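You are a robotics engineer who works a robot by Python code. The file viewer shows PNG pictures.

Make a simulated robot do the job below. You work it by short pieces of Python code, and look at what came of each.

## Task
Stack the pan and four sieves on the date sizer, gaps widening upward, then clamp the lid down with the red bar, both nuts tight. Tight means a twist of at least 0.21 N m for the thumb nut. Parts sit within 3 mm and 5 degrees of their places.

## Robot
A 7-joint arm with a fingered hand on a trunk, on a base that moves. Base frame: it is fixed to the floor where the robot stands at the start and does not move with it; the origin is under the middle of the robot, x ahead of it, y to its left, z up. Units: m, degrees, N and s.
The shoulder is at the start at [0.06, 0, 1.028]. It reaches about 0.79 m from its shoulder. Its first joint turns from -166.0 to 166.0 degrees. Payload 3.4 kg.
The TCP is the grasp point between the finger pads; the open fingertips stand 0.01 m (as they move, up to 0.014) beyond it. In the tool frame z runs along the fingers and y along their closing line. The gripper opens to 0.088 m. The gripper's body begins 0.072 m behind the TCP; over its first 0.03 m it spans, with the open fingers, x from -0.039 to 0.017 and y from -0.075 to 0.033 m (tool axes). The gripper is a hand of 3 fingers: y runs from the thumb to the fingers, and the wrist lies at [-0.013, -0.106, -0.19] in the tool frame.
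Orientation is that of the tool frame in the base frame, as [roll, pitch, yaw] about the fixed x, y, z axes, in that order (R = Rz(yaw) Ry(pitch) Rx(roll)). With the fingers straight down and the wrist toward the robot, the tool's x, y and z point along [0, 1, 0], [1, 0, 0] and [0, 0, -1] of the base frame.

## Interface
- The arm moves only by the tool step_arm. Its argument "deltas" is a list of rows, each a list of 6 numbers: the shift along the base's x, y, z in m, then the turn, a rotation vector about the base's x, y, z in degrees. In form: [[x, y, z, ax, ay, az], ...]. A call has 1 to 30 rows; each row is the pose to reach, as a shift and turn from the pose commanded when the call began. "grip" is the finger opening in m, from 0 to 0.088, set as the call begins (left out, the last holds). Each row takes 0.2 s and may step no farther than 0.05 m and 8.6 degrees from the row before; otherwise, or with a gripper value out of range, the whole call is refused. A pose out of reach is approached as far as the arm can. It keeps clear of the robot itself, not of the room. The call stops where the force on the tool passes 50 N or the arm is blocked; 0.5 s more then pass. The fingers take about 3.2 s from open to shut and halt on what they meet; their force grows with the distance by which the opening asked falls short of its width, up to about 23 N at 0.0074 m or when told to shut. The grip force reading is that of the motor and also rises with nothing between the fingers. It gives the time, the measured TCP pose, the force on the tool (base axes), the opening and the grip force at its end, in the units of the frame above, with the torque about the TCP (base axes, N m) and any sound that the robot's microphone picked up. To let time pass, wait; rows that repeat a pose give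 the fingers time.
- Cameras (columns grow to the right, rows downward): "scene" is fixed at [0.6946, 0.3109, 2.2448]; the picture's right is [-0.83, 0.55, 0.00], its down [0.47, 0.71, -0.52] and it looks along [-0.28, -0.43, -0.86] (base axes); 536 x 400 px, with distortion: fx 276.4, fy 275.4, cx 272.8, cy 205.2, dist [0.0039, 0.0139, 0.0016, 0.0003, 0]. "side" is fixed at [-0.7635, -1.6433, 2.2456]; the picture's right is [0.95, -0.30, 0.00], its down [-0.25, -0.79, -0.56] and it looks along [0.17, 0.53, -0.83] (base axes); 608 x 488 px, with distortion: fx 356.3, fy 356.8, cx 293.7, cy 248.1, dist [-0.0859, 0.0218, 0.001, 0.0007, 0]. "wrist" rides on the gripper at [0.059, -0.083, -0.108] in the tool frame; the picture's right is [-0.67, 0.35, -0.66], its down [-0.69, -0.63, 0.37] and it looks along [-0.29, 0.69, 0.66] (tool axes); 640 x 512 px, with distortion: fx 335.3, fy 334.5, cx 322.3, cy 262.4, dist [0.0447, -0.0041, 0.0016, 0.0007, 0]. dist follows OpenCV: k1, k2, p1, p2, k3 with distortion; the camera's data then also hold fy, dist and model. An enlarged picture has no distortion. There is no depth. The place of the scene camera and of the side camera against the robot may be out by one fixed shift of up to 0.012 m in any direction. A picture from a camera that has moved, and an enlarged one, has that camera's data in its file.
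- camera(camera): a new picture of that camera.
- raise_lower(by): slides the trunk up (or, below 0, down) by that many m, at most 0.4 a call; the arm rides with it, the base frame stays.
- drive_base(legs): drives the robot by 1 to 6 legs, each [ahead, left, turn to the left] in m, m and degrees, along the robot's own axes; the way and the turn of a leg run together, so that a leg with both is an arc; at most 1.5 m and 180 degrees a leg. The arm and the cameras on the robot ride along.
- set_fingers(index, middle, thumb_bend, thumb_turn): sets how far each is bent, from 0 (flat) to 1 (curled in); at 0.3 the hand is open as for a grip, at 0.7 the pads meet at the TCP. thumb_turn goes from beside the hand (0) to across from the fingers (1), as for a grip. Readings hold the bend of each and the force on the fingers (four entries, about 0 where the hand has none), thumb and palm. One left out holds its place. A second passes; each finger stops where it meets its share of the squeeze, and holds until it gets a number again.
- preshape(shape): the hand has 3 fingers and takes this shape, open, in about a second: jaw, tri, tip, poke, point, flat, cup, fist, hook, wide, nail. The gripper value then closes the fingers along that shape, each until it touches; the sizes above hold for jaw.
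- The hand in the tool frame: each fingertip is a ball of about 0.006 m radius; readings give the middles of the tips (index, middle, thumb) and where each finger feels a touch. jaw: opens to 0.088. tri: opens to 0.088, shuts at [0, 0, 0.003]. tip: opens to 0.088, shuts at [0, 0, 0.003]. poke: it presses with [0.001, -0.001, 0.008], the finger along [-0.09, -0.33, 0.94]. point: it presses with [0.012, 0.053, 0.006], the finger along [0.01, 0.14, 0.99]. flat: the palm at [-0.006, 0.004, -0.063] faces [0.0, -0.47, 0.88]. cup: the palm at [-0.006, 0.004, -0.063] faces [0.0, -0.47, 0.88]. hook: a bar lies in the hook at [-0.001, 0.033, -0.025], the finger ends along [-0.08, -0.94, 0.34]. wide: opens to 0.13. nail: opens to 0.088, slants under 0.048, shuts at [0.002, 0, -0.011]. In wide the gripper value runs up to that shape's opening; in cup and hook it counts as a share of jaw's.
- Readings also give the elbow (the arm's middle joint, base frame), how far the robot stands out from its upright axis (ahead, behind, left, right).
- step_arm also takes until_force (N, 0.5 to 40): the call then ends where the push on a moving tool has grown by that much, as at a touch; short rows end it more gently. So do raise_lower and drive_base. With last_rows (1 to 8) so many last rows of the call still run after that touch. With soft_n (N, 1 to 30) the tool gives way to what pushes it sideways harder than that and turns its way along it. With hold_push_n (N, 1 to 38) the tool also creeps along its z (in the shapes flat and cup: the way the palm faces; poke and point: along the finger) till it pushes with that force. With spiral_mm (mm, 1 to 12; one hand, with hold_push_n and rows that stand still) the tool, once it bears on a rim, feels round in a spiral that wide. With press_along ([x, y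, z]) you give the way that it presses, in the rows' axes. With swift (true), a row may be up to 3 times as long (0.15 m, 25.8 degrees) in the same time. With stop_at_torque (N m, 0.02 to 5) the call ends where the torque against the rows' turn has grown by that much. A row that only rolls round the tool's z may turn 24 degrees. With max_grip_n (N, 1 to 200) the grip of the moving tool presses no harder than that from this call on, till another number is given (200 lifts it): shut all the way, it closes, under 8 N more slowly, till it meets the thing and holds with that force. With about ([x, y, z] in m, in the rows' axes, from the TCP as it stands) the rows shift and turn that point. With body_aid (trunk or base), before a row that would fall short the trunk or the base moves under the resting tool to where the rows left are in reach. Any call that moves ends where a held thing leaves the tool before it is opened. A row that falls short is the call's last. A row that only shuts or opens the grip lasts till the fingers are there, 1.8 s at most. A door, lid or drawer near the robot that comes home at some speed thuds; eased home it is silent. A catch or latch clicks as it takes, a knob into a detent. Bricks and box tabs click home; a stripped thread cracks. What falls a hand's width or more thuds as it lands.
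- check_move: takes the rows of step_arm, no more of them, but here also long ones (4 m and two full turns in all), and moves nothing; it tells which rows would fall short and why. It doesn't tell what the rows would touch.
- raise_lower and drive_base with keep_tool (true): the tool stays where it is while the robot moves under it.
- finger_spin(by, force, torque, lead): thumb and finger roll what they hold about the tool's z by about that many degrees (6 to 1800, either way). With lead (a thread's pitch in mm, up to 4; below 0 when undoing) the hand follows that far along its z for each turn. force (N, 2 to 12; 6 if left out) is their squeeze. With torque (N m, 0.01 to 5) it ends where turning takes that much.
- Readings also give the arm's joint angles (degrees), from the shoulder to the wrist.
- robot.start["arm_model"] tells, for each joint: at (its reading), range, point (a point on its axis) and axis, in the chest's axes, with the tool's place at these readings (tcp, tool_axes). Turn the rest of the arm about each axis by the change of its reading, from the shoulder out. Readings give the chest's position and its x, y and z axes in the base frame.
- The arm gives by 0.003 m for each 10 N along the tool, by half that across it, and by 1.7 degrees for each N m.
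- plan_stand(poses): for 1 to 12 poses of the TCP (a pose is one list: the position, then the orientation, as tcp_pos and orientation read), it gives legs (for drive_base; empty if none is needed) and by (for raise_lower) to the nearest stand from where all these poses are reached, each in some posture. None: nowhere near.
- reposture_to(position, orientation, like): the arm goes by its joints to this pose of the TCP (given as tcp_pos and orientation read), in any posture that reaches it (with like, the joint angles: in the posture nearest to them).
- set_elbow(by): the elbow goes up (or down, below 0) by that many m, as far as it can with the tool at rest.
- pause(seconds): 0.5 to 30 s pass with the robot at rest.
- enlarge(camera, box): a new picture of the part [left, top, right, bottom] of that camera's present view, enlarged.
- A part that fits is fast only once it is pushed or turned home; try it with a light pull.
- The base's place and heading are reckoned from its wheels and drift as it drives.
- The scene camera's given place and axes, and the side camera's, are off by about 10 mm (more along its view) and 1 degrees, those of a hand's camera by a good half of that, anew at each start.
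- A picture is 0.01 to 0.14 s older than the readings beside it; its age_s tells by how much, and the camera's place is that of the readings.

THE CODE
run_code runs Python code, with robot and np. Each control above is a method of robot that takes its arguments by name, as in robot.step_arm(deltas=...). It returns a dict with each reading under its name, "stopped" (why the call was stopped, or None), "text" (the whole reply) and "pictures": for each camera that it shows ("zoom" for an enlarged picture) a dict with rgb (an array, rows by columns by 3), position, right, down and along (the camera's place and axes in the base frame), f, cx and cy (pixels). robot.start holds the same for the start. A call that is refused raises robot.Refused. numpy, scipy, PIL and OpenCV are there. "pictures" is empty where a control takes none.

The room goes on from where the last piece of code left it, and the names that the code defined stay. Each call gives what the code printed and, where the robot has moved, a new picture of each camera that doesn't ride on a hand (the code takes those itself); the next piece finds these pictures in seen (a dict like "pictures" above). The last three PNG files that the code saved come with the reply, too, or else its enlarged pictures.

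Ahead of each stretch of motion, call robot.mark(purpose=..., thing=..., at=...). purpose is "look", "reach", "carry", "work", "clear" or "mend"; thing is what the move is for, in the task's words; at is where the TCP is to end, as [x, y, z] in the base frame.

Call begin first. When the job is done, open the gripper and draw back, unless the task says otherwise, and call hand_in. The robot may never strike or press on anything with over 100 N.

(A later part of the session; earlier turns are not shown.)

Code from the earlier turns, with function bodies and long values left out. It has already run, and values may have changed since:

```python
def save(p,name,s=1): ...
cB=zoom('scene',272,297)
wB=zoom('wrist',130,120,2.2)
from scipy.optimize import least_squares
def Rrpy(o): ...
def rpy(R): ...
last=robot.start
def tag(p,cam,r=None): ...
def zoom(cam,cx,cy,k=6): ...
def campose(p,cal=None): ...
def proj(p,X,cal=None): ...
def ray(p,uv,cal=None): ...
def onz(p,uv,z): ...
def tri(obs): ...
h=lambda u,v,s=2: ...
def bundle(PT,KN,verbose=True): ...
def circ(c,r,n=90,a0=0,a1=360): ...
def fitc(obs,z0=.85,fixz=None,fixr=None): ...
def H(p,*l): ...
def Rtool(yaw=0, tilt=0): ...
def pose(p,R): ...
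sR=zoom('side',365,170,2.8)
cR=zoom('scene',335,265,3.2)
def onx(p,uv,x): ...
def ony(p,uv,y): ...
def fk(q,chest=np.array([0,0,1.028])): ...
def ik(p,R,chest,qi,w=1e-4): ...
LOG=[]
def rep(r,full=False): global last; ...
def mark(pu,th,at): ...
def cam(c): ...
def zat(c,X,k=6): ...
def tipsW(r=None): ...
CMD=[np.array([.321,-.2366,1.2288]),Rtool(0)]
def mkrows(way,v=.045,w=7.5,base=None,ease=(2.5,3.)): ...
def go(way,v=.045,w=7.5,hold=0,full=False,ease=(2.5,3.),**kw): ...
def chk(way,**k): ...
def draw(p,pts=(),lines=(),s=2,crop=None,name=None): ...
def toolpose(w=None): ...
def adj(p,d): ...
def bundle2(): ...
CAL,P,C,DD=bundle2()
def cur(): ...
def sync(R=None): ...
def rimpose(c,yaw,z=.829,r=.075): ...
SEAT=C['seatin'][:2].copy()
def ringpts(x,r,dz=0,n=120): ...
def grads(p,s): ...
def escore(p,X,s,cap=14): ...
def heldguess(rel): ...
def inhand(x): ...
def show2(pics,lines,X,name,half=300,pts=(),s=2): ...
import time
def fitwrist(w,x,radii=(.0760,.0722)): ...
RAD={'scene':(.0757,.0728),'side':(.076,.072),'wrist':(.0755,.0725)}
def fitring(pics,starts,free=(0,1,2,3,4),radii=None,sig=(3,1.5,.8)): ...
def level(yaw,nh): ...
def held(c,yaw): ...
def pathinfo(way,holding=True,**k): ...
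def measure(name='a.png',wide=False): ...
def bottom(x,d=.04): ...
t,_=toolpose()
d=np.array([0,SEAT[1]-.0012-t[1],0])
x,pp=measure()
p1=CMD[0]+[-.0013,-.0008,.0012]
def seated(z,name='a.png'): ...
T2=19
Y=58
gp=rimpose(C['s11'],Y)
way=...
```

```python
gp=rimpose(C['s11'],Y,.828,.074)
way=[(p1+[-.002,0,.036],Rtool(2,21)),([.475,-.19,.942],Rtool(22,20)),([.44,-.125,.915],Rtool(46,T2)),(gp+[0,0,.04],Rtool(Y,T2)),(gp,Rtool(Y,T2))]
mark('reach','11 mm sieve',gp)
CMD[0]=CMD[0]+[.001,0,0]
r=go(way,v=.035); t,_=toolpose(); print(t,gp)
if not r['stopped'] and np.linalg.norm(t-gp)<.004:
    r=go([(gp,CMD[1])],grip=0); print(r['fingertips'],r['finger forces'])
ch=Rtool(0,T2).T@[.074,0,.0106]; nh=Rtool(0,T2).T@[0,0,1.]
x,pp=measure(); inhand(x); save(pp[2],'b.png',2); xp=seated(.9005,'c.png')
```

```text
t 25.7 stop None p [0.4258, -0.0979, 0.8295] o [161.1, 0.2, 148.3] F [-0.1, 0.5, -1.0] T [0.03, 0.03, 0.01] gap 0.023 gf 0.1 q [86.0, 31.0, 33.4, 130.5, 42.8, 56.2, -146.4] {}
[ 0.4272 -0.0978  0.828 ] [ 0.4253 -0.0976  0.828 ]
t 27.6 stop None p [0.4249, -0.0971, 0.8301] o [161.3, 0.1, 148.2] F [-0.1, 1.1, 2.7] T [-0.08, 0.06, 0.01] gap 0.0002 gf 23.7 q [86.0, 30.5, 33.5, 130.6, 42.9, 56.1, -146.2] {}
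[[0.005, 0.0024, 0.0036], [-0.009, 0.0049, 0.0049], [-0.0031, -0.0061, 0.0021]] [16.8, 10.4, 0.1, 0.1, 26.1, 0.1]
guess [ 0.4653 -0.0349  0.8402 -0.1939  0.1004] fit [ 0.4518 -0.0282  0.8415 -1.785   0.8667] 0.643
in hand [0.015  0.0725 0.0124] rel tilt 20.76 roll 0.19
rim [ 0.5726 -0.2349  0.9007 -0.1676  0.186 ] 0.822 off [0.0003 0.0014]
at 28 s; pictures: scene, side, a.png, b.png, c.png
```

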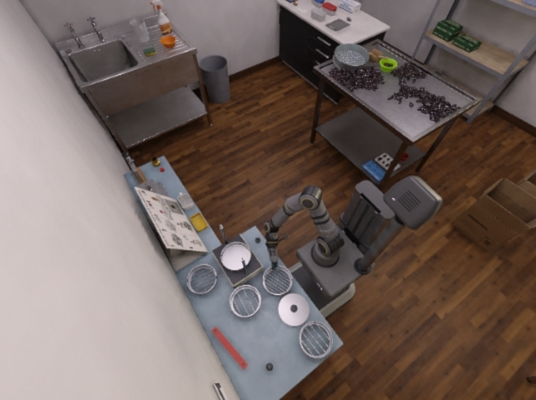

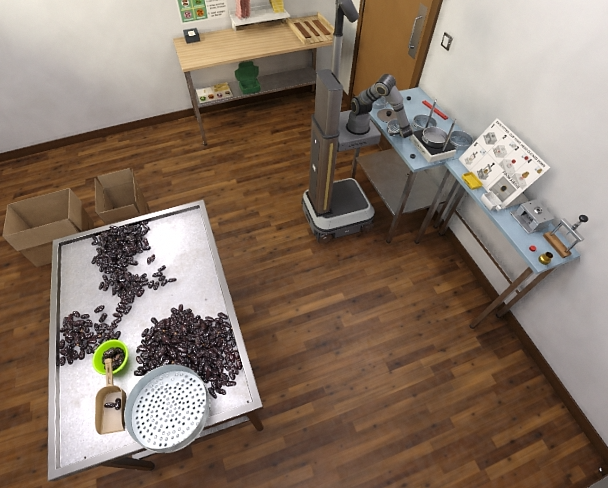

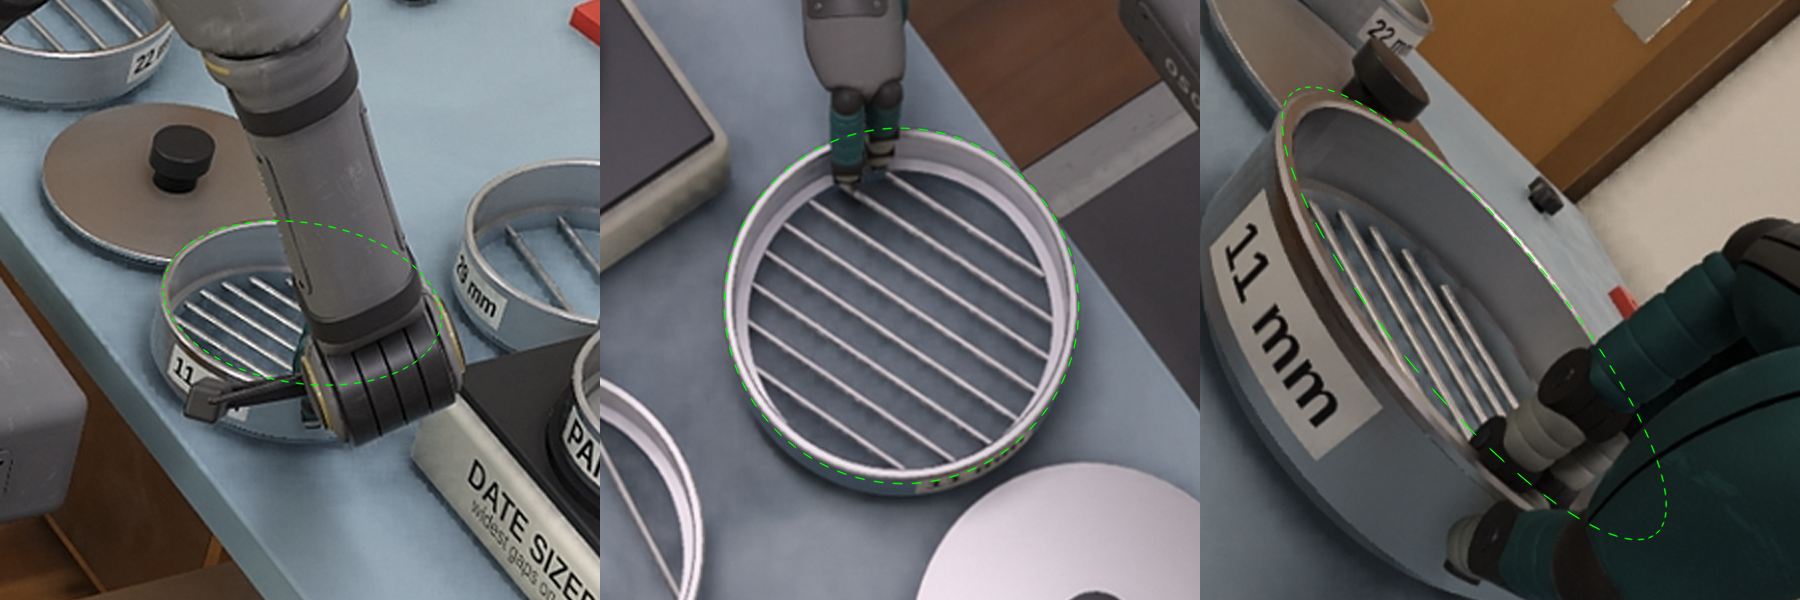

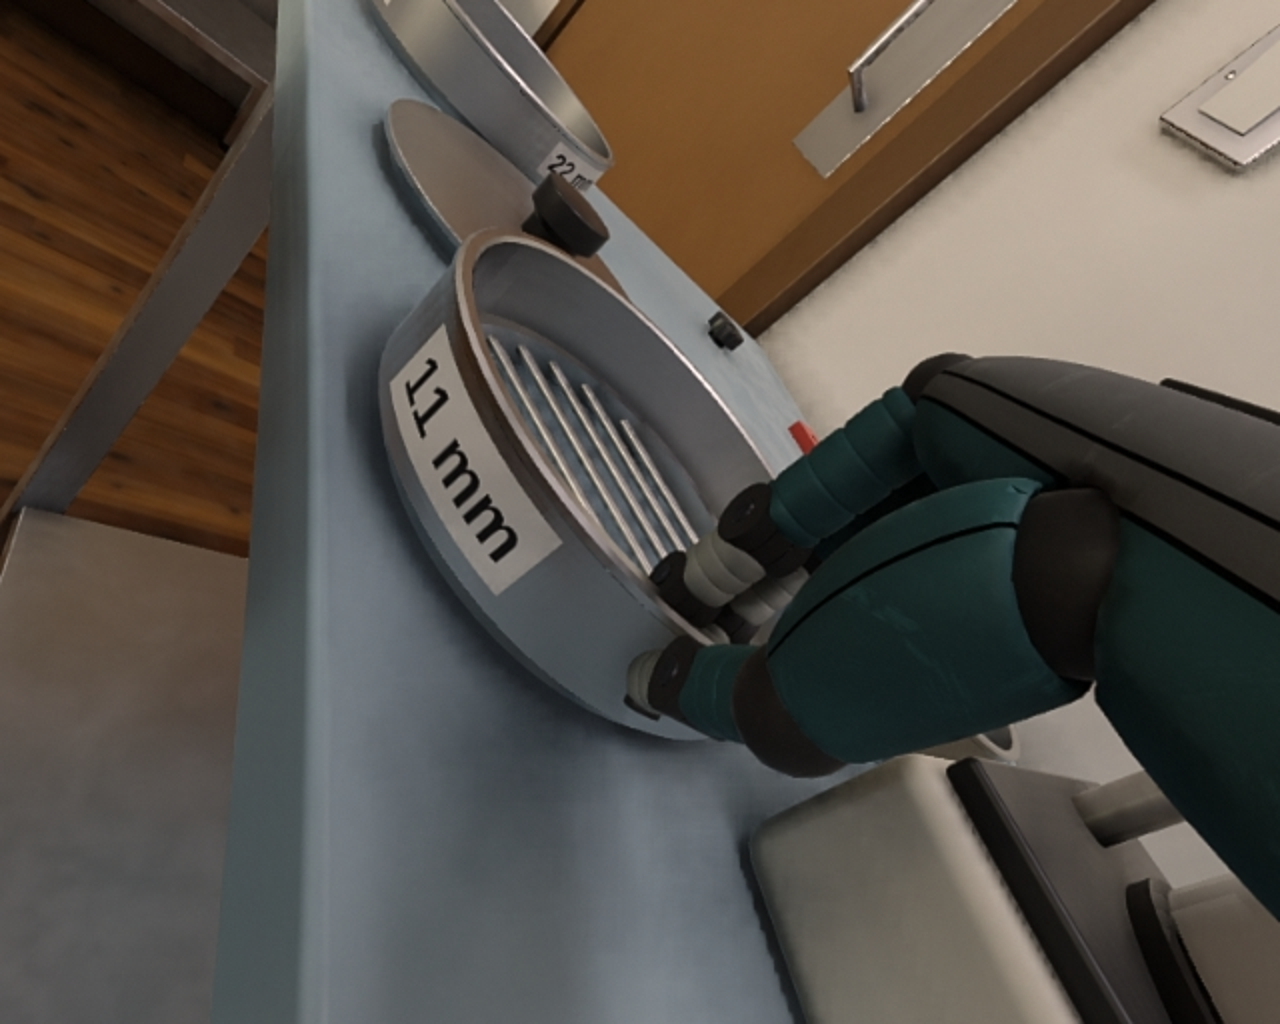

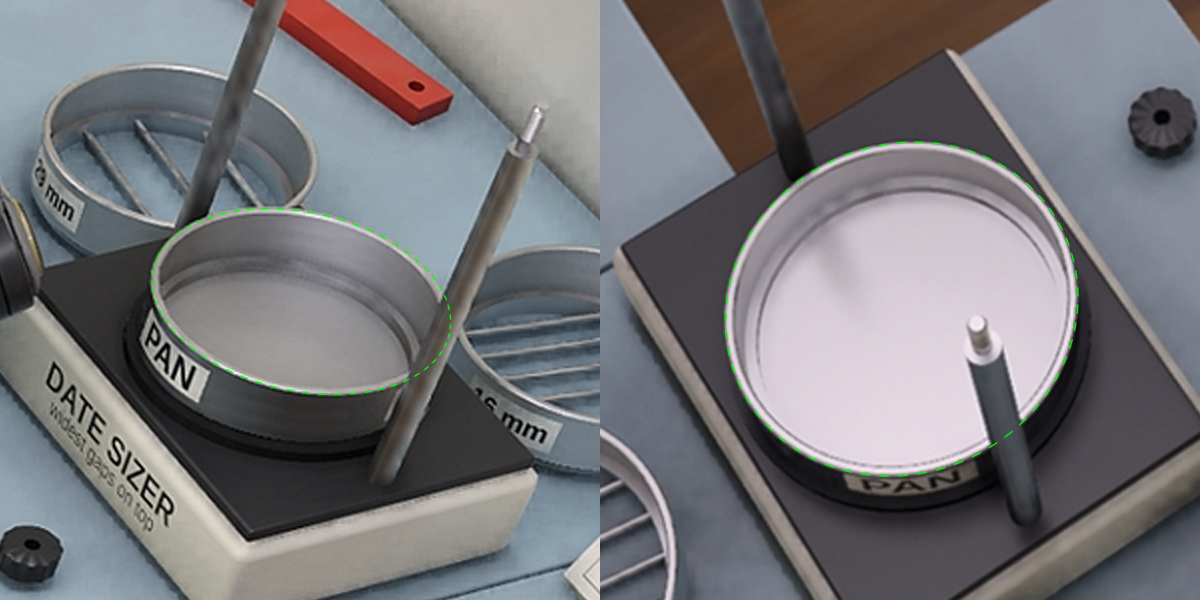

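```python
ch=np.array([.008,.072,.015]); nh=Rtool(0,20.5).T@[0,0,1.]
way=[(gp+[0,0,.04],Rtool(Y,20)),held([.447,-.07,.945],56),held([.445,-.14,.97],47),held([.468,-.21,.97],30),held([.515,-.236,.965],14)]
pathinfo(way,v=.035,w=6)
mark('carry','11 mm sieve',held([*SEAT,.9326],5)[0])
```

```text
tcp | load-post, hand-post, wrist-shoulder
[[ 0.425 -0.098  0.828  0.076  0.105  0.305]
 [ 0.425 -0.098  0.842  0.073  0.105  0.303]
 [ 0.425 -0.098  0.869  0.072  0.106  0.302]
 [ 0.422 -0.108  0.901  0.068  0.109  0.307]
 [ 0.415 -0.128  0.928  0.06   0.117  0.32 ]
 [ 0.408 -0.156  0.946  0.05   0.124  0.337]
 [ 0.402 -0.187  0.957  0.043  0.135  0.354]
 [ 0.402 -0.215  0.959  0.038  0.143  0.365]
 [ 0.404 -0.237  0.959  0.038  0.15   0.372]
 [ 0.408 -0.251  0.959  0.04   0.15   0.37 ]
 [ 0.415 -0.257  0.958  0.038  0.141  0.361]
 [ 0.428 -0.26   0.956  0.032  0.128  0.352]
 [ 0.44  -0.261  0.955  0.029  0.117  0.345]
 [ 0.446 -0.261  0.954  0.027  0.111  0.341]]
min [0.0273 0.1053 0.3016]
13 rows: every row is in reach
fingertips at the last pose, as now bent (base frame): [[0.448, -0.255, 0.951], [0.454, -0.268, 0.951], [0.442, -0.265, 0.95]]
at 28 s; pictures: scene, side
```

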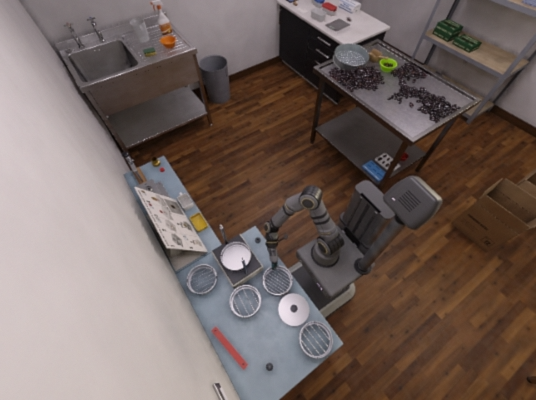

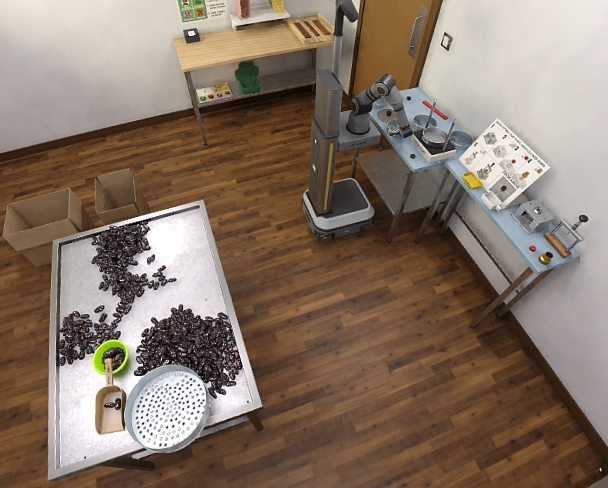

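```python
r=go(way,v=.035,w=6); print(r['fingertips'],r['finger forces']); print(toolpose()[0],CMD[0])
def measure(name='a.png'):
    t,Rt=toolpose(); c=t+Rt@ch; n=Rt@nh; x0=np.r_[c,np.degrees(np.cross([0,0,1],n)[:2])]
    s_,c_,w_=zat('side',[c]),zat('scene',[c]),cam('wrist')
    ex=np.r_[Rt[:,0],0,0]; et=np.r_[0,0,-.0013,Rt[:2,0]]
    cand=[x0+a*ex+b*et for a in np.arange(-.02,.0201,.002) for b in np.arange(-12,12.1,2)]
    scs=[np.mean([escore(p,ringpts(y,r_),1.5) for p in (s_,c_) for r_ in RAD[p['cam']]]) for y in cand]
    st=[cand[i] for i in np.argsort(scs)[::-1][:5]]
    x,sc_=fitring([s_,c_],st,sig=(1.5,.8)); print('guess',x0,'fit',x,sc_)
    show2([s_,c_,w_],[ringpts(x,.076)],x[:3],name)
    return x,(s_,c_,w_)
x,pp=measure(); inhand(x);
```

```text
t 30.8 stop None p [0.4456, -0.2613, 0.9544] o [159.6, 0.0, 104.3] F [-0.6, 0.5, -0.5] T [0.01, 0.02, -0.04] gap 0.0002 gf 22.2 q [95.2, 11.6, 27.0, 121.3, 63.6, 60.9, -122.9] {}
[[0.0035, -0.0081, -0.0008], [-0.0089, -0.0092, -0.0043], [0.0145, 0.0104, -0.0053]] [0.0, 0.1, 0.0, 0.0, 0.1, 0.0]
[ 0.4455 -0.2613  0.955 ] [ 0.4464 -0.2613  0.9538]
guess [ 0.514  -0.2354  0.9662  0.0178  0.1246] fit [ 0.5131 -0.2208  0.9502 -5.1101 13.7767] 0.217
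in hand [0.0224 0.0691 0.0309] rel tilt 35.07 roll 1.51
at 32 s; pictures: scene, side, a.png
```

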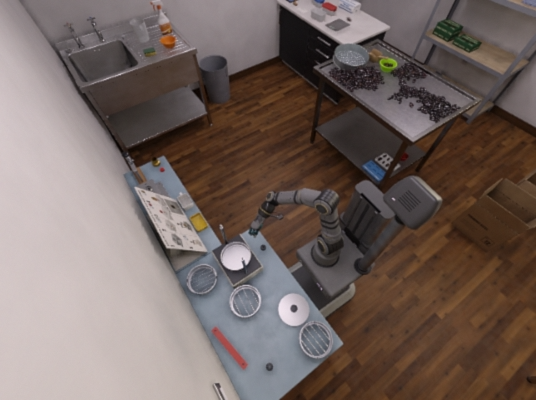

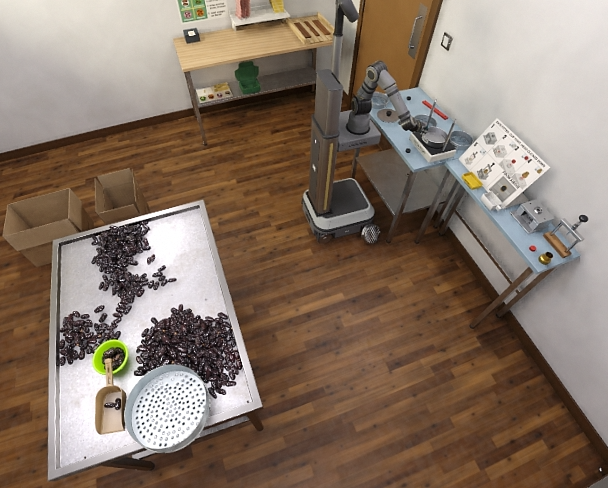

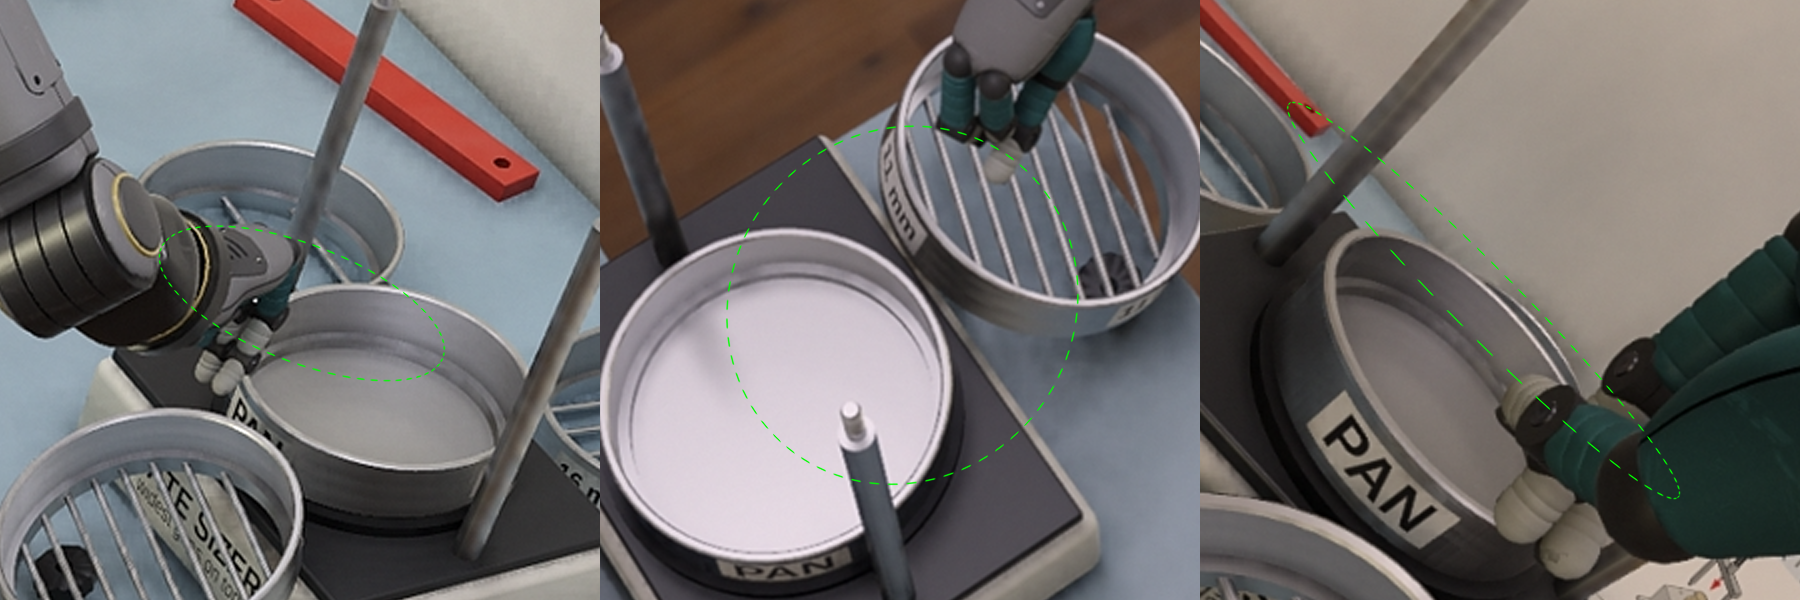

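```python
print(LOG[-1]['text'])
time.sleep(3)
f1=cam('side'); f2=cam('scene')
sF=zoom('side',365,225,3); cF=zoom('scene',270,260,3)
save(sF,'a.png',2); save(cF,'b.png',2); save(f1,'c.png',1.5)
```

```text
t: 30.8
tcp_pos: [0.4456, -0.2613, 0.9544]
orientation: [159.6, 0.0, 104.3]
ft_force: [-0.6, 0.5, -0.5]
torque: [0.01, 0.02, -0.04]
finger_gap: 0.0002
gripper_force: 22.2
shape: jaw
bend: [0.75, 0.76, 0.82, 0.94]
finger forces: [0.0, 0.1, 0.0, 0.0, 0.1, 0.0]
fingertips: [[0.0035, -0.0081, -0.0008], [-0.0089, -0.0092, -0.0043], [0.0145, 0.0104, -0.0053]]
joint angles: [95.2, 11.6, 27.0, 121.3, 63.6, 60.9, -122.9]
elbow: [0.1815, -0.0833, 1.2738]
joints allow a turn about the tool's z of: [70.0, -160.0]
trunk travel left (down, up): [-0.501, 0.089]
robot x, y, heading: [0.1141, 0.0027, -0.1]
stands out: [0.356, 0.249, 0.238, 0.368]
chest position: [0.1105, -0.0012, 1.0264]
chest axes: [[1.0, 0.0023, 0.0006], [-0.0023, 1.0, 0.0002], [-0.0006, -0.0002, 1.0]]
at 33 s; pictures: a.png, b.png, c.png
```

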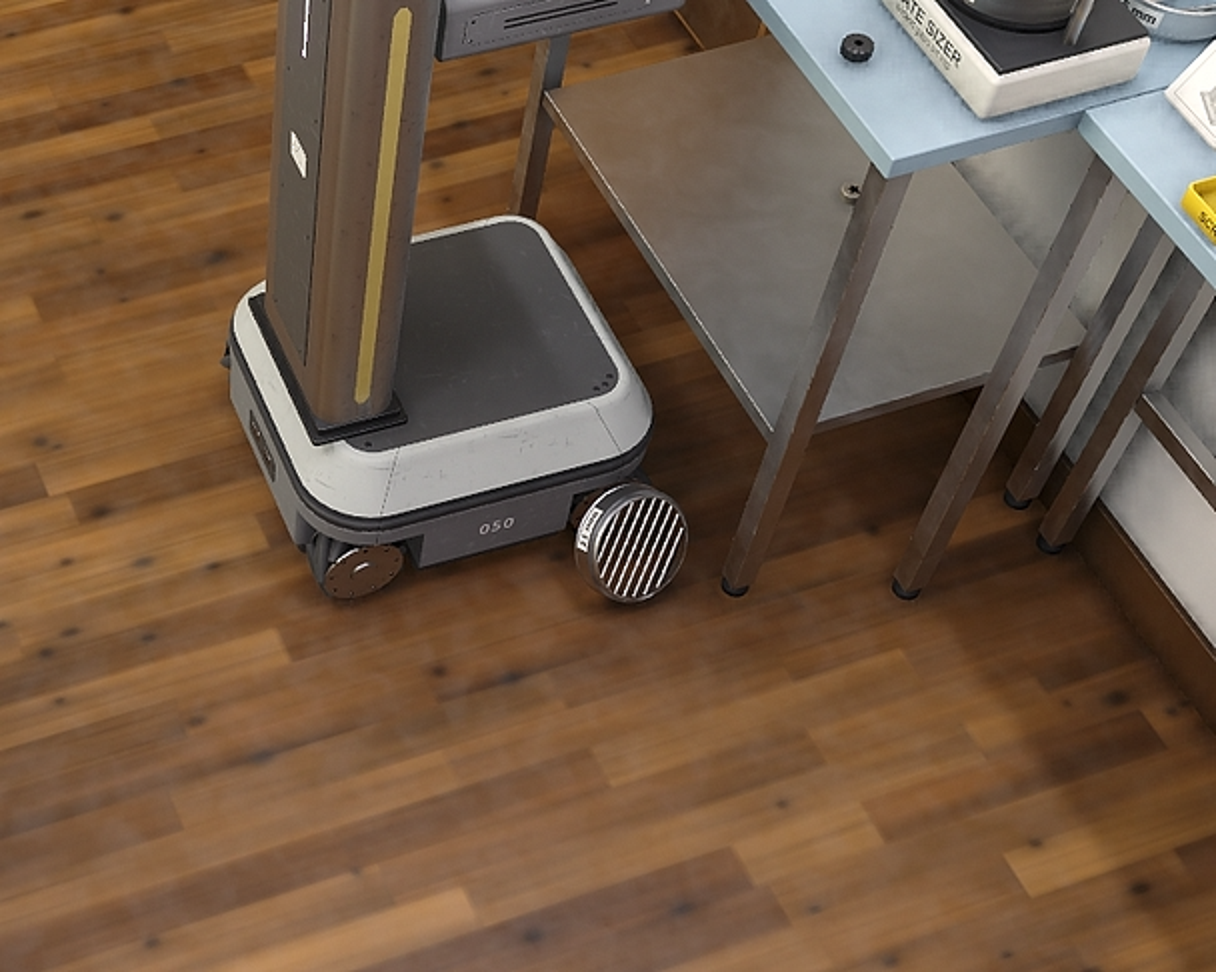

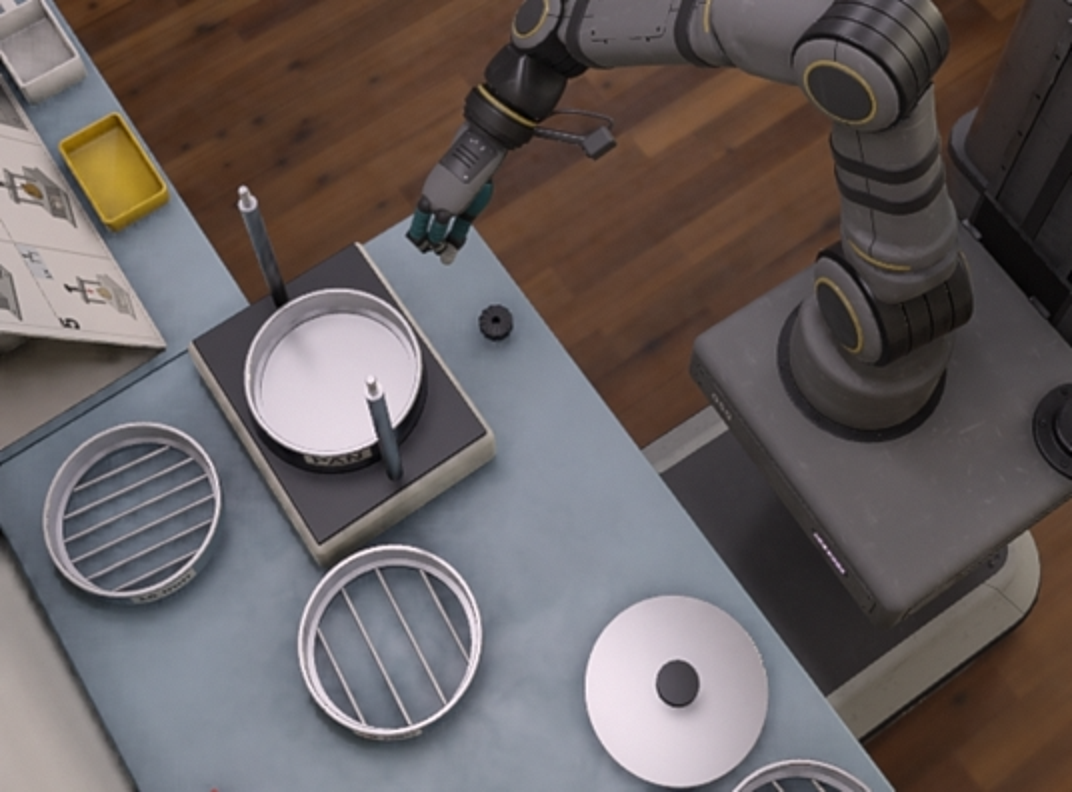

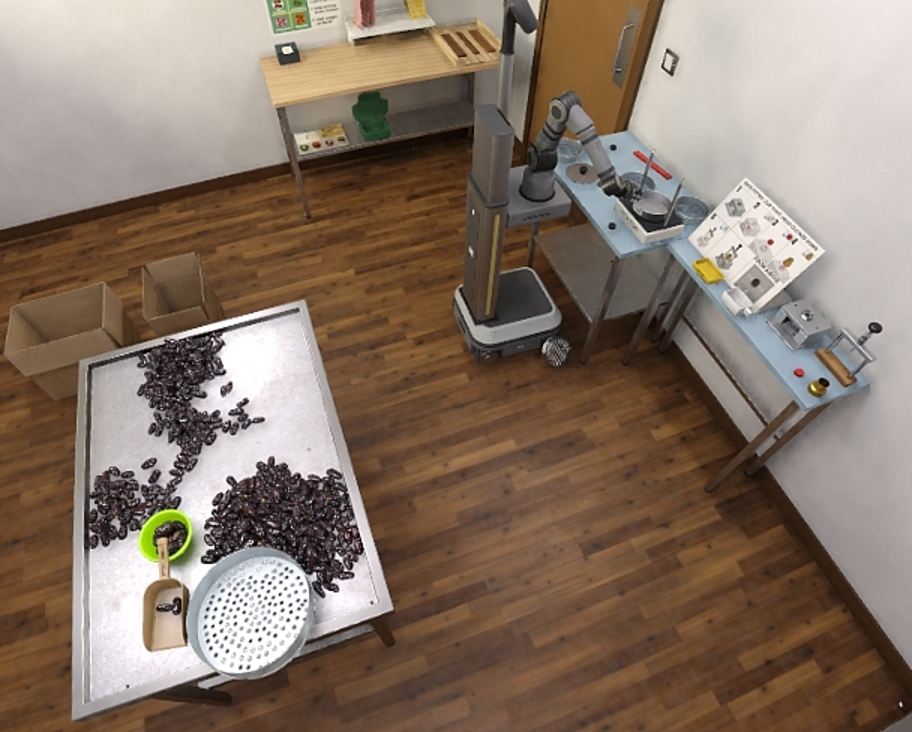

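```python
sG=zoom('side',371,233,12); save(sG,'a.png',2); print(sG['f'])
draw(pp[2],name='b.png')
# bar height from the earlier wrist view of the 29 mm sieve and the scene view
ends=[[(wB,h(727,489)),(cB,h(262,617))],[(wB,h(811,503)),(cB,h(169,613))],[(wB,h(955,658)),(cB,h(75,421))]]
for e in ends: print(tri(e))
print(robot.start['stands out'],last['stands out'])
```

```text
4224.3
[0.6592 0.0339 0.8043]
[0.6905 0.0121 0.8051]
[ 0.6864 -0.0768  0.8046]
[0.273, 0.245, 0.237, 0.298] [0.356, 0.249, 0.238, 0.368]
at 33 s; pictures: a.png, b.png
```

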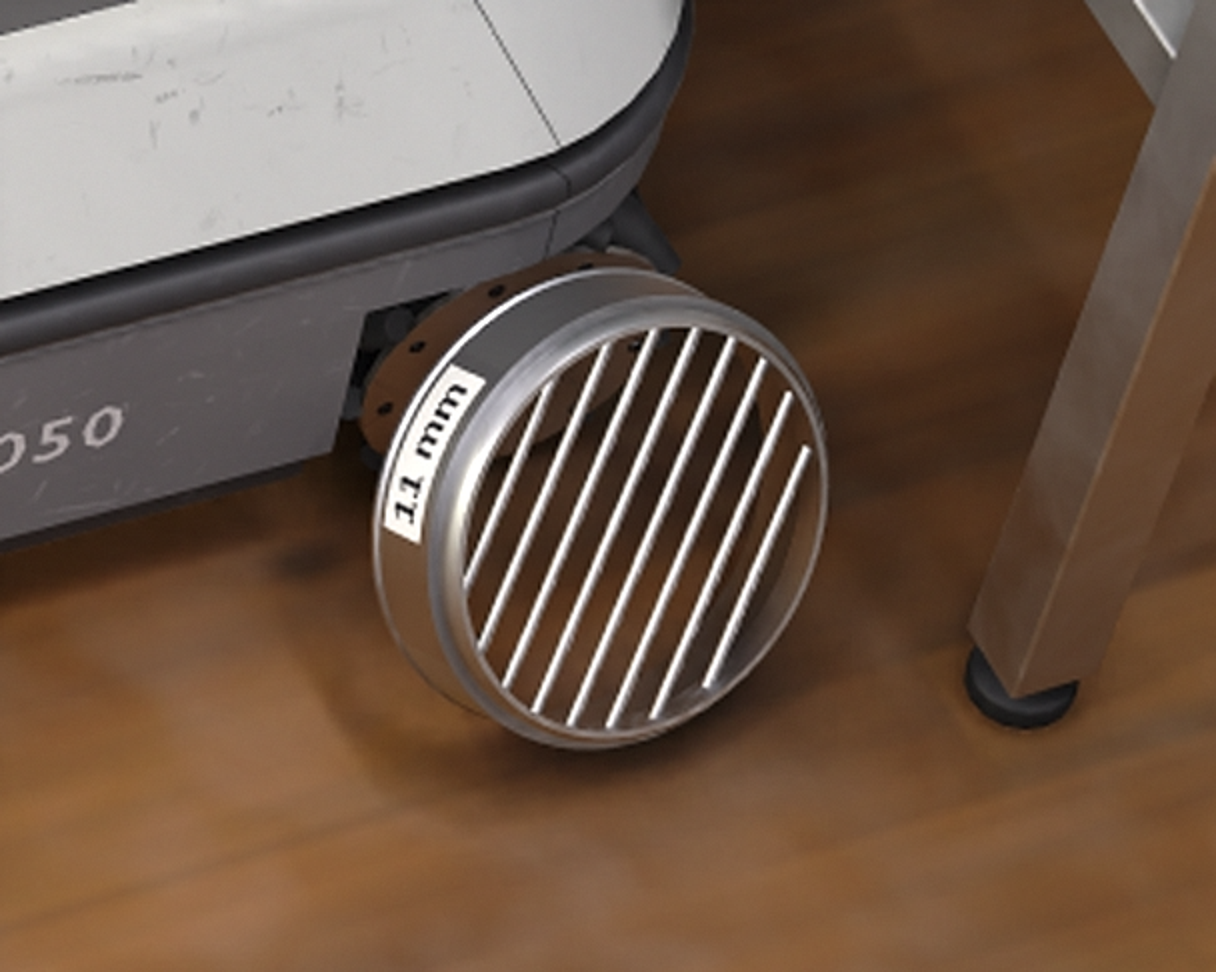

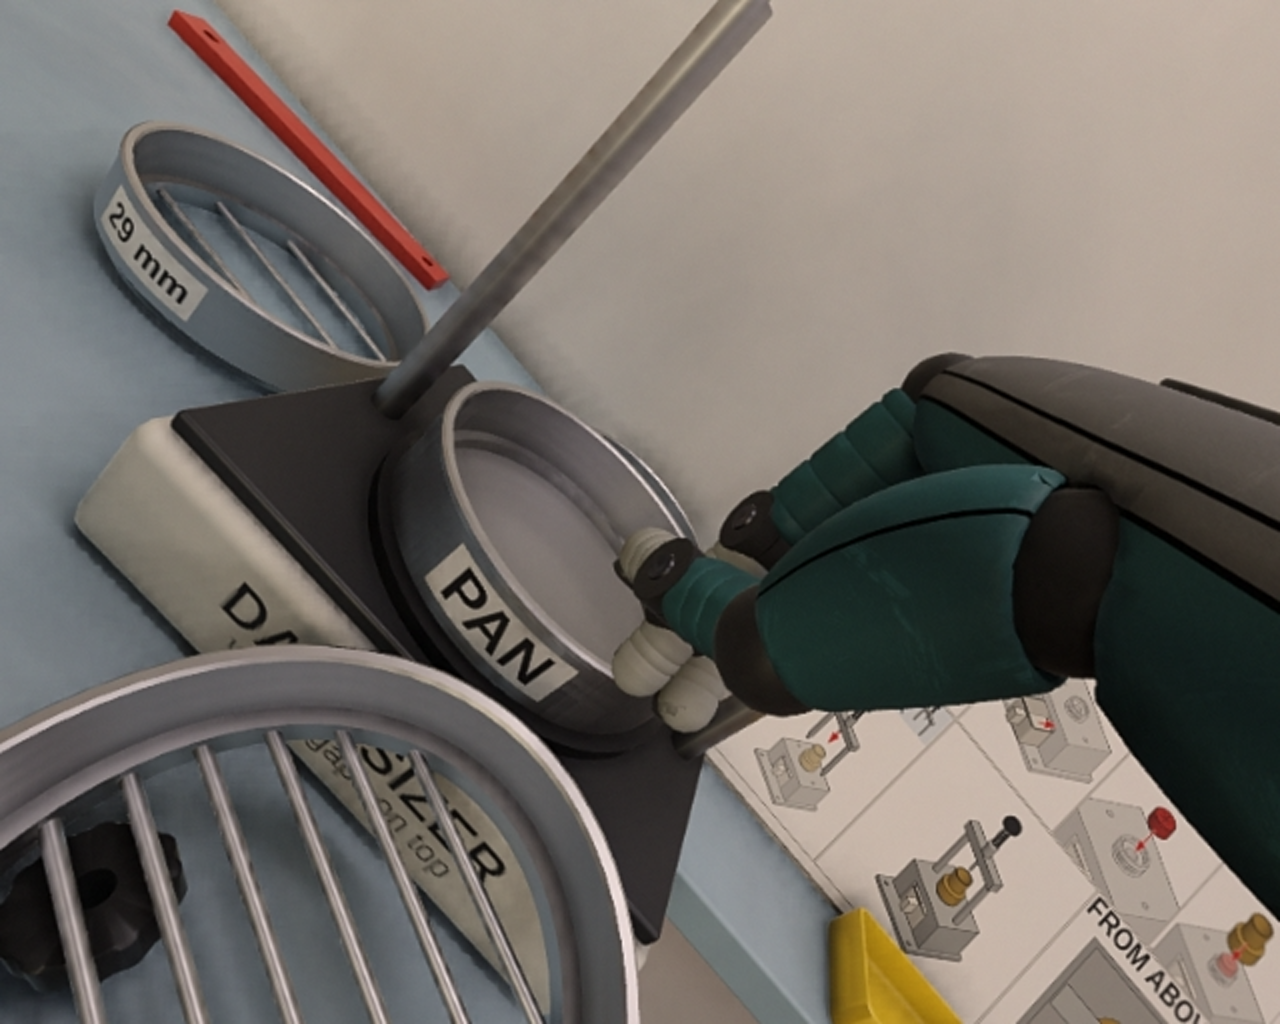

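```python
def frame(n):
    n=n/np.linalg.norm(n); a=np.cross([0,0,1.],n)
    a=a/np.linalg.norm(a) if np.linalg.norm(a)>1e-6 else np.array([1.,0,0])
    return a,np.cross(n,a),n
def ring3(c,n,r,dz=0,N=360):
    a,b,n=frame(n); t=np.linspace(0,2*np.pi,N+1); return c+dz*n+r*(np.outer(np.cos(t),a)+np.outer(np.sin(t),b))
def dist2(p,X,uvs):
    u=proj(p,X); out=[]
    for q in uvs:
        i=min(np.argmin(np.linalg.norm(u-q,axis=1)),len(u)-2); t=u[i+1]-u[i]; t/=np.linalg.norm(t); v=q-u[i]; out.append(t[0]*v[1]-t[1]*v[0])
    return np.array(out)
A=[h(*u) for u in [(374,560),(385,480),(420,400),(470,330),(540,283),(620,267),(690,285),(395,640),(440,692)]]
B=[h(*u) for u in [(430,555),(447,450),(490,375),(560,317),(650,293),(740,312),(800,380),(829,480),(805,590),(745,680),(670,735),(590,750),(510,728),(450,660)]]
def nvec(az,el): az,el=np.radians([az,el]); return np.array([np.cos(az)*np.cos(el),np.sin(az)*np.cos(el),np.sin(el)])
def res(x):
    n=nvec(x[3],x[4]); X=ring3(x[:3],n,.076)
    return np.r_[dist2(sG,X,A),dist2(sG,ring3(x[:3],n,.076,-.031),B),(X[:,2].min()+.001)/.0005]
s=least_squares(res,[.27,-.27,.06,100,-40],x_scale=[.01,.01,.01,5,5]); print(s.x,s.fun.round(1))
fc,fn=s.x[:3],nvec(*s.x[3:]); X=ring3(fc,fn,.076); print('max y',X[X[:,1].argmax()],'top',X[X[:,2].argmax()],'bottom',X[X[:,2].argmin()])
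draw(sG,[],[ring3(fc,fn,.076,0,120),ring3(fc,fn,.076,-.031,120),ring3(fc,fn,.065,-.039,120)],name='a.png');
```

```text
[  0.2794  -0.2612   0.0613 101.3612 -34.7863] [-0.2  2.5  4.3  2.   0.9 -0.7 -2.7 -0.8  0.7  0.6 -2.4 -3.2 -1.6  1.9  2.   3.3 -0.1  0.3  0.6  0.   1.3  0.5  0.2 -0.3]
max y [ 0.2956 -0.2161  0.1203] top [ 0.2709 -0.2187  0.1237] bottom [ 0.2879 -0.3037 -0.0011]
at 33 s; pictures: a.png
```

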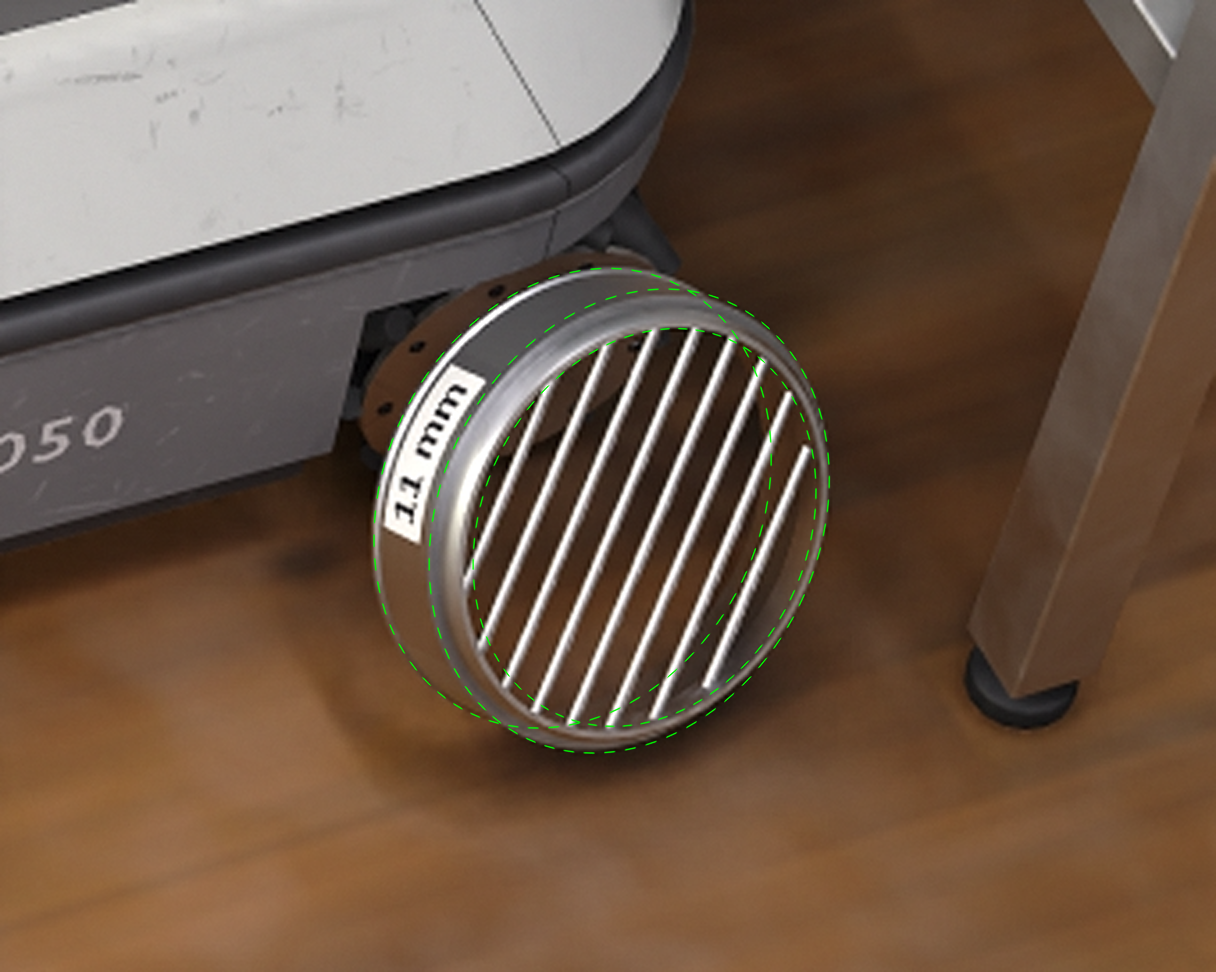

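```python
for w_ in (.2,.21,.22,.23,.238):
    print(w_,'left bumper',ony(cR,h(600,652),w_),'right bumper',ony(sR,h(430,826),-w_),'| wheel hub',ony(sR,h(533,832),-w_),'rear hub',ony(sR,h(304,890),-w_),'rear bottom',ony(sR,h(297,917),-w_),'skirt',ony(sR,h(430,871),-w_))
def onplane(p,uv,c,n):
    o,d=ray(p,uv); return o+d*((c-o)@n)/(d@n)
bc=fc-.034*fn
b1,b2=onplane(sG,h(536,710),bc,fn),onplane(sG,h(695,330),bc,fn); bd=(b2-b1)/np.linalg.norm(b2-b1); print('bar dir',bd,[bd@v for v in frame(fn)])
X=ring3(fc,fn,.076,-.031); print('top edge',X[X[:,2].argmax()])
for y_ in (-.28,-.29,-.30,-.32):
    print(y_,robot.plan_stand(poses=[pose([.28,y_,.127],Rtool(-80,-25))])['text'])
```

```text
0.2 left bumper [-0.1909  0.2    -0.5216] right bumper [ 0.0098 -0.2     0.137 ] | wheel hub [ 0.175  -0.2     0.0566] rear hub [-0.1712 -0.2     0.0621] rear bottom [-0.1793 -0.2    -0.0009] skirt [ 0.0205 -0.2     0.0266]
0.21 left bumper [-0.1091  0.21   -0.2658] right bumper [ 0.0044 -0.21    0.1516] | wheel hub [ 0.1686 -0.21    0.0718] rear hub [-0.1753 -0.21    0.0772] rear bottom [-0.1833 -0.21    0.0148] skirt [ 0.0151 -0.21    0.0421]
0.22 left bumper [-0.0273  0.22   -0.0101] right bumper [-0.0009 -0.22    0.1663] | wheel hub [ 0.1621 -0.22    0.087 ] rear hub [-0.1793 -0.22    0.0924] rear bottom [-0.1873 -0.22    0.0304] skirt [ 0.0097 -0.22    0.0575]
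0.23 left bumper [0.0545 0.23   0.2457] right bumper [-0.0062 -0.23    0.1809] | wheel hub [ 0.1556 -0.23    0.1022] rear hub [-0.1834 -0.23    0.1076] rear bottom [-0.1913 -0.23    0.046 ] skirt [ 0.0043 -0.23    0.0729]
0.238 left bumper [0.1199 0.238  0.4503] right bumper [-0.0104 -0.238   0.1927] | wheel hub [ 0.1505 -0.238   0.1144] rear hub [-0.1867 -0.238   0.1197] rear bottom [-0.1945 -0.238   0.0585] skirt [-0.     -0.238   0.0853]
bar dir [0.5568 0.5518 0.6209] [np.float64(-0.6545598810309774), np.float64(0.7560101600803475), np.float64(1.5893424830904826e-15)]
top edge [ 0.2759 -0.2436  0.1414]
-0.28 legs: []
by: -0.4
-0.29 legs: []
by: -0.4
-0.3 legs: []
by: -0.4
-0.32 legs: []
by: -0.4
at 33 s; pictures: scene, side
```

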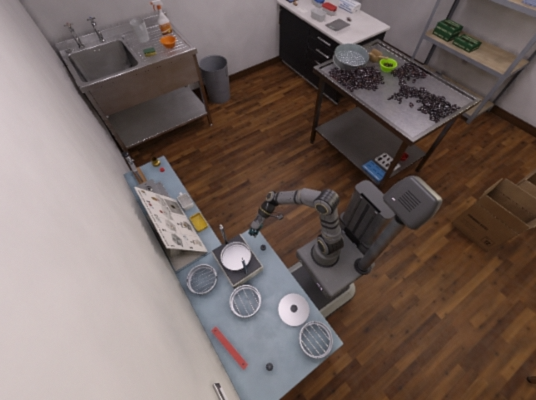

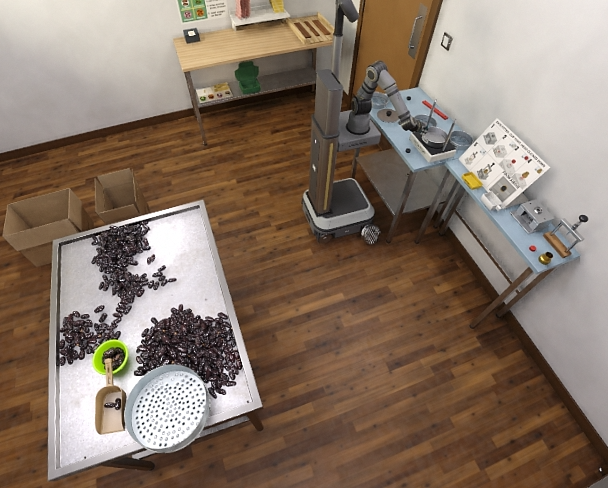

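```python
sync(CMD[1])
way=[([.38,-.33,.95],Rtool(-12,8)),([.28,-.39,.90],Rtool(-52,-10)),([.245,-.39,.80],Rtool(-79,-22))]
pathinfo(way,holding=False)
```

```text
tcp | load-post, hand-post, wrist-shoulder
[[ 0.446 -0.261  0.955  9.     0.112  0.341]
 [ 0.439 -0.269  0.955  9.     0.112  0.34 ]
 [ 0.426 -0.285  0.954  9.     0.115  0.34 ]
 [ 0.41  -0.303  0.953  9.     0.122  0.339]
 [ 0.393 -0.319  0.952  9.     0.134  0.339]
 [ 0.376 -0.333  0.949  9.     0.149  0.337]
 [ 0.359 -0.346  0.946  9.     0.166  0.338]
 [ 0.341 -0.36   0.94   9.     0.186  0.341]
 [ 0.323 -0.372  0.932  9.     0.207  0.346]
 [ 0.306 -0.381  0.922  9.     0.227  0.35 ]
 [ 0.291 -0.388  0.911  9.     0.243  0.353]
 [ 0.279 -0.39   0.898  9.     0.255  0.354]
 [ 0.268 -0.39   0.88   9.     0.254  0.354]
 [ 0.259 -0.39   0.857  9.     0.249  0.356]
 [ 0.251 -0.39   0.83   9.     0.246  0.361]
 [ 0.247 -0.39   0.81   9.     0.244  0.366]
 [ 0.245 -0.39   0.8    9.     0.243  0.369]]
min [9.     0.1118 0.3375]
16 rows: every row is in reach
fingertips at the last pose, as now bent (base frame): [[0.248, -0.388, 0.8], [0.237, -0.391, 0.796], [0.257, -0.388, 0.797]]
at 33 s; pictures: scene, side
```

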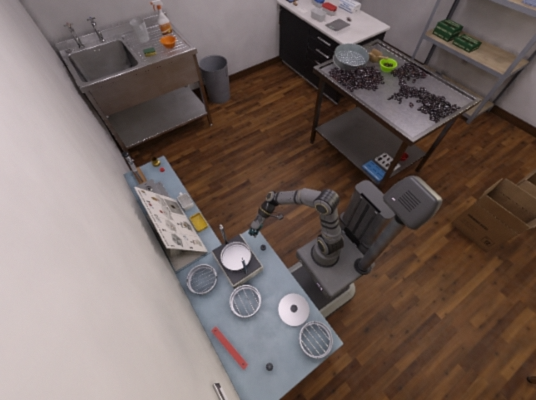

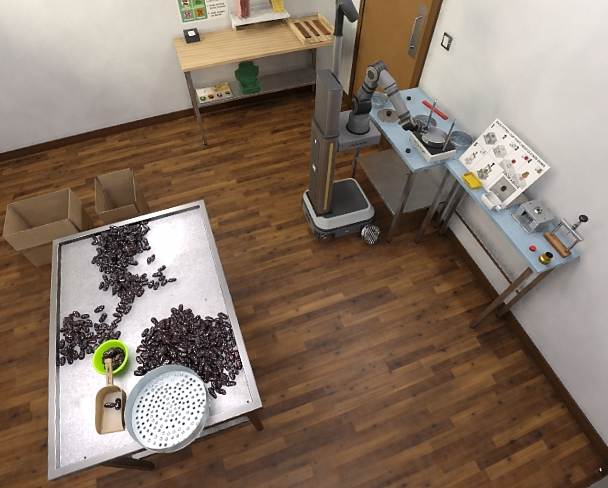

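```python
mark('mend','11 mm sieve',[.28,-.29,.13])
r=go(way,grip=.088,full=True)
w=cam('wrist'); draw(w,[],[ring3(fc,fn,.076,0,120),ring3(fc,fn,.076,-.031,120)],name='a.png');
print(fk(np.array(r['joint angles']),np.array(r['chest position']))[2])
```

```text
t: 37.3
tcp_pos: [0.246, -0.3912, 0.7997]
orientation: [-158.0, -0.1, 11.1]
ft_force: [-0.7, 0.2, -0.6]
torque: [0.01, -0.01, 0.01]
finger_gap: 0.0828
gripper_force: 0.0
shape: jaw
bend: [0.29, 0.29, 0.34, 0.97]
finger forces: [0.0, 0.0, 0.1, 0.0, 0.0, 0.0]
fingertips: [[-0.0022, 0.0499, 0.0017], [-0.0116, 0.051, 0.0027], [0.0002, -0.0507, 0.0015]]
joint angles: [78.1, 28.2, -3.8, 114.3, 6.3, 22.7, -7.7]
elbow: [0.2034, -0.1489, 1.2421]
joints allow a turn about the tool's z of: [140.0, -140.0]
trunk travel left (down, up): [-0.501, 0.089]
robot x, y, heading: [0.1141, 0.0027, -0.1]
stands out: [0.249, 0.249, 0.238, 0.464]
chest position: [0.1104, -0.0012, 1.0263]
chest axes: [[1.0, 0.0023, 0.0008], [-0.0023, 1.0, 0.0002], [-0.0008, -0.0002, 1.0]]
[[ 0.1713 -0.0014  0.8731]
 [ 0.1715 -0.0014  1.0266]
 [ 0.1791 -0.0375  1.0954]
 [ 0.201  -0.1518  1.2398]
 [ 0.2123 -0.2388  1.1819]
 [ 0.226  -0.3669  1.0145]
 [ 0.2295 -0.3846  0.9468]]
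at 37 s; pictures: scene, side, a.png
```

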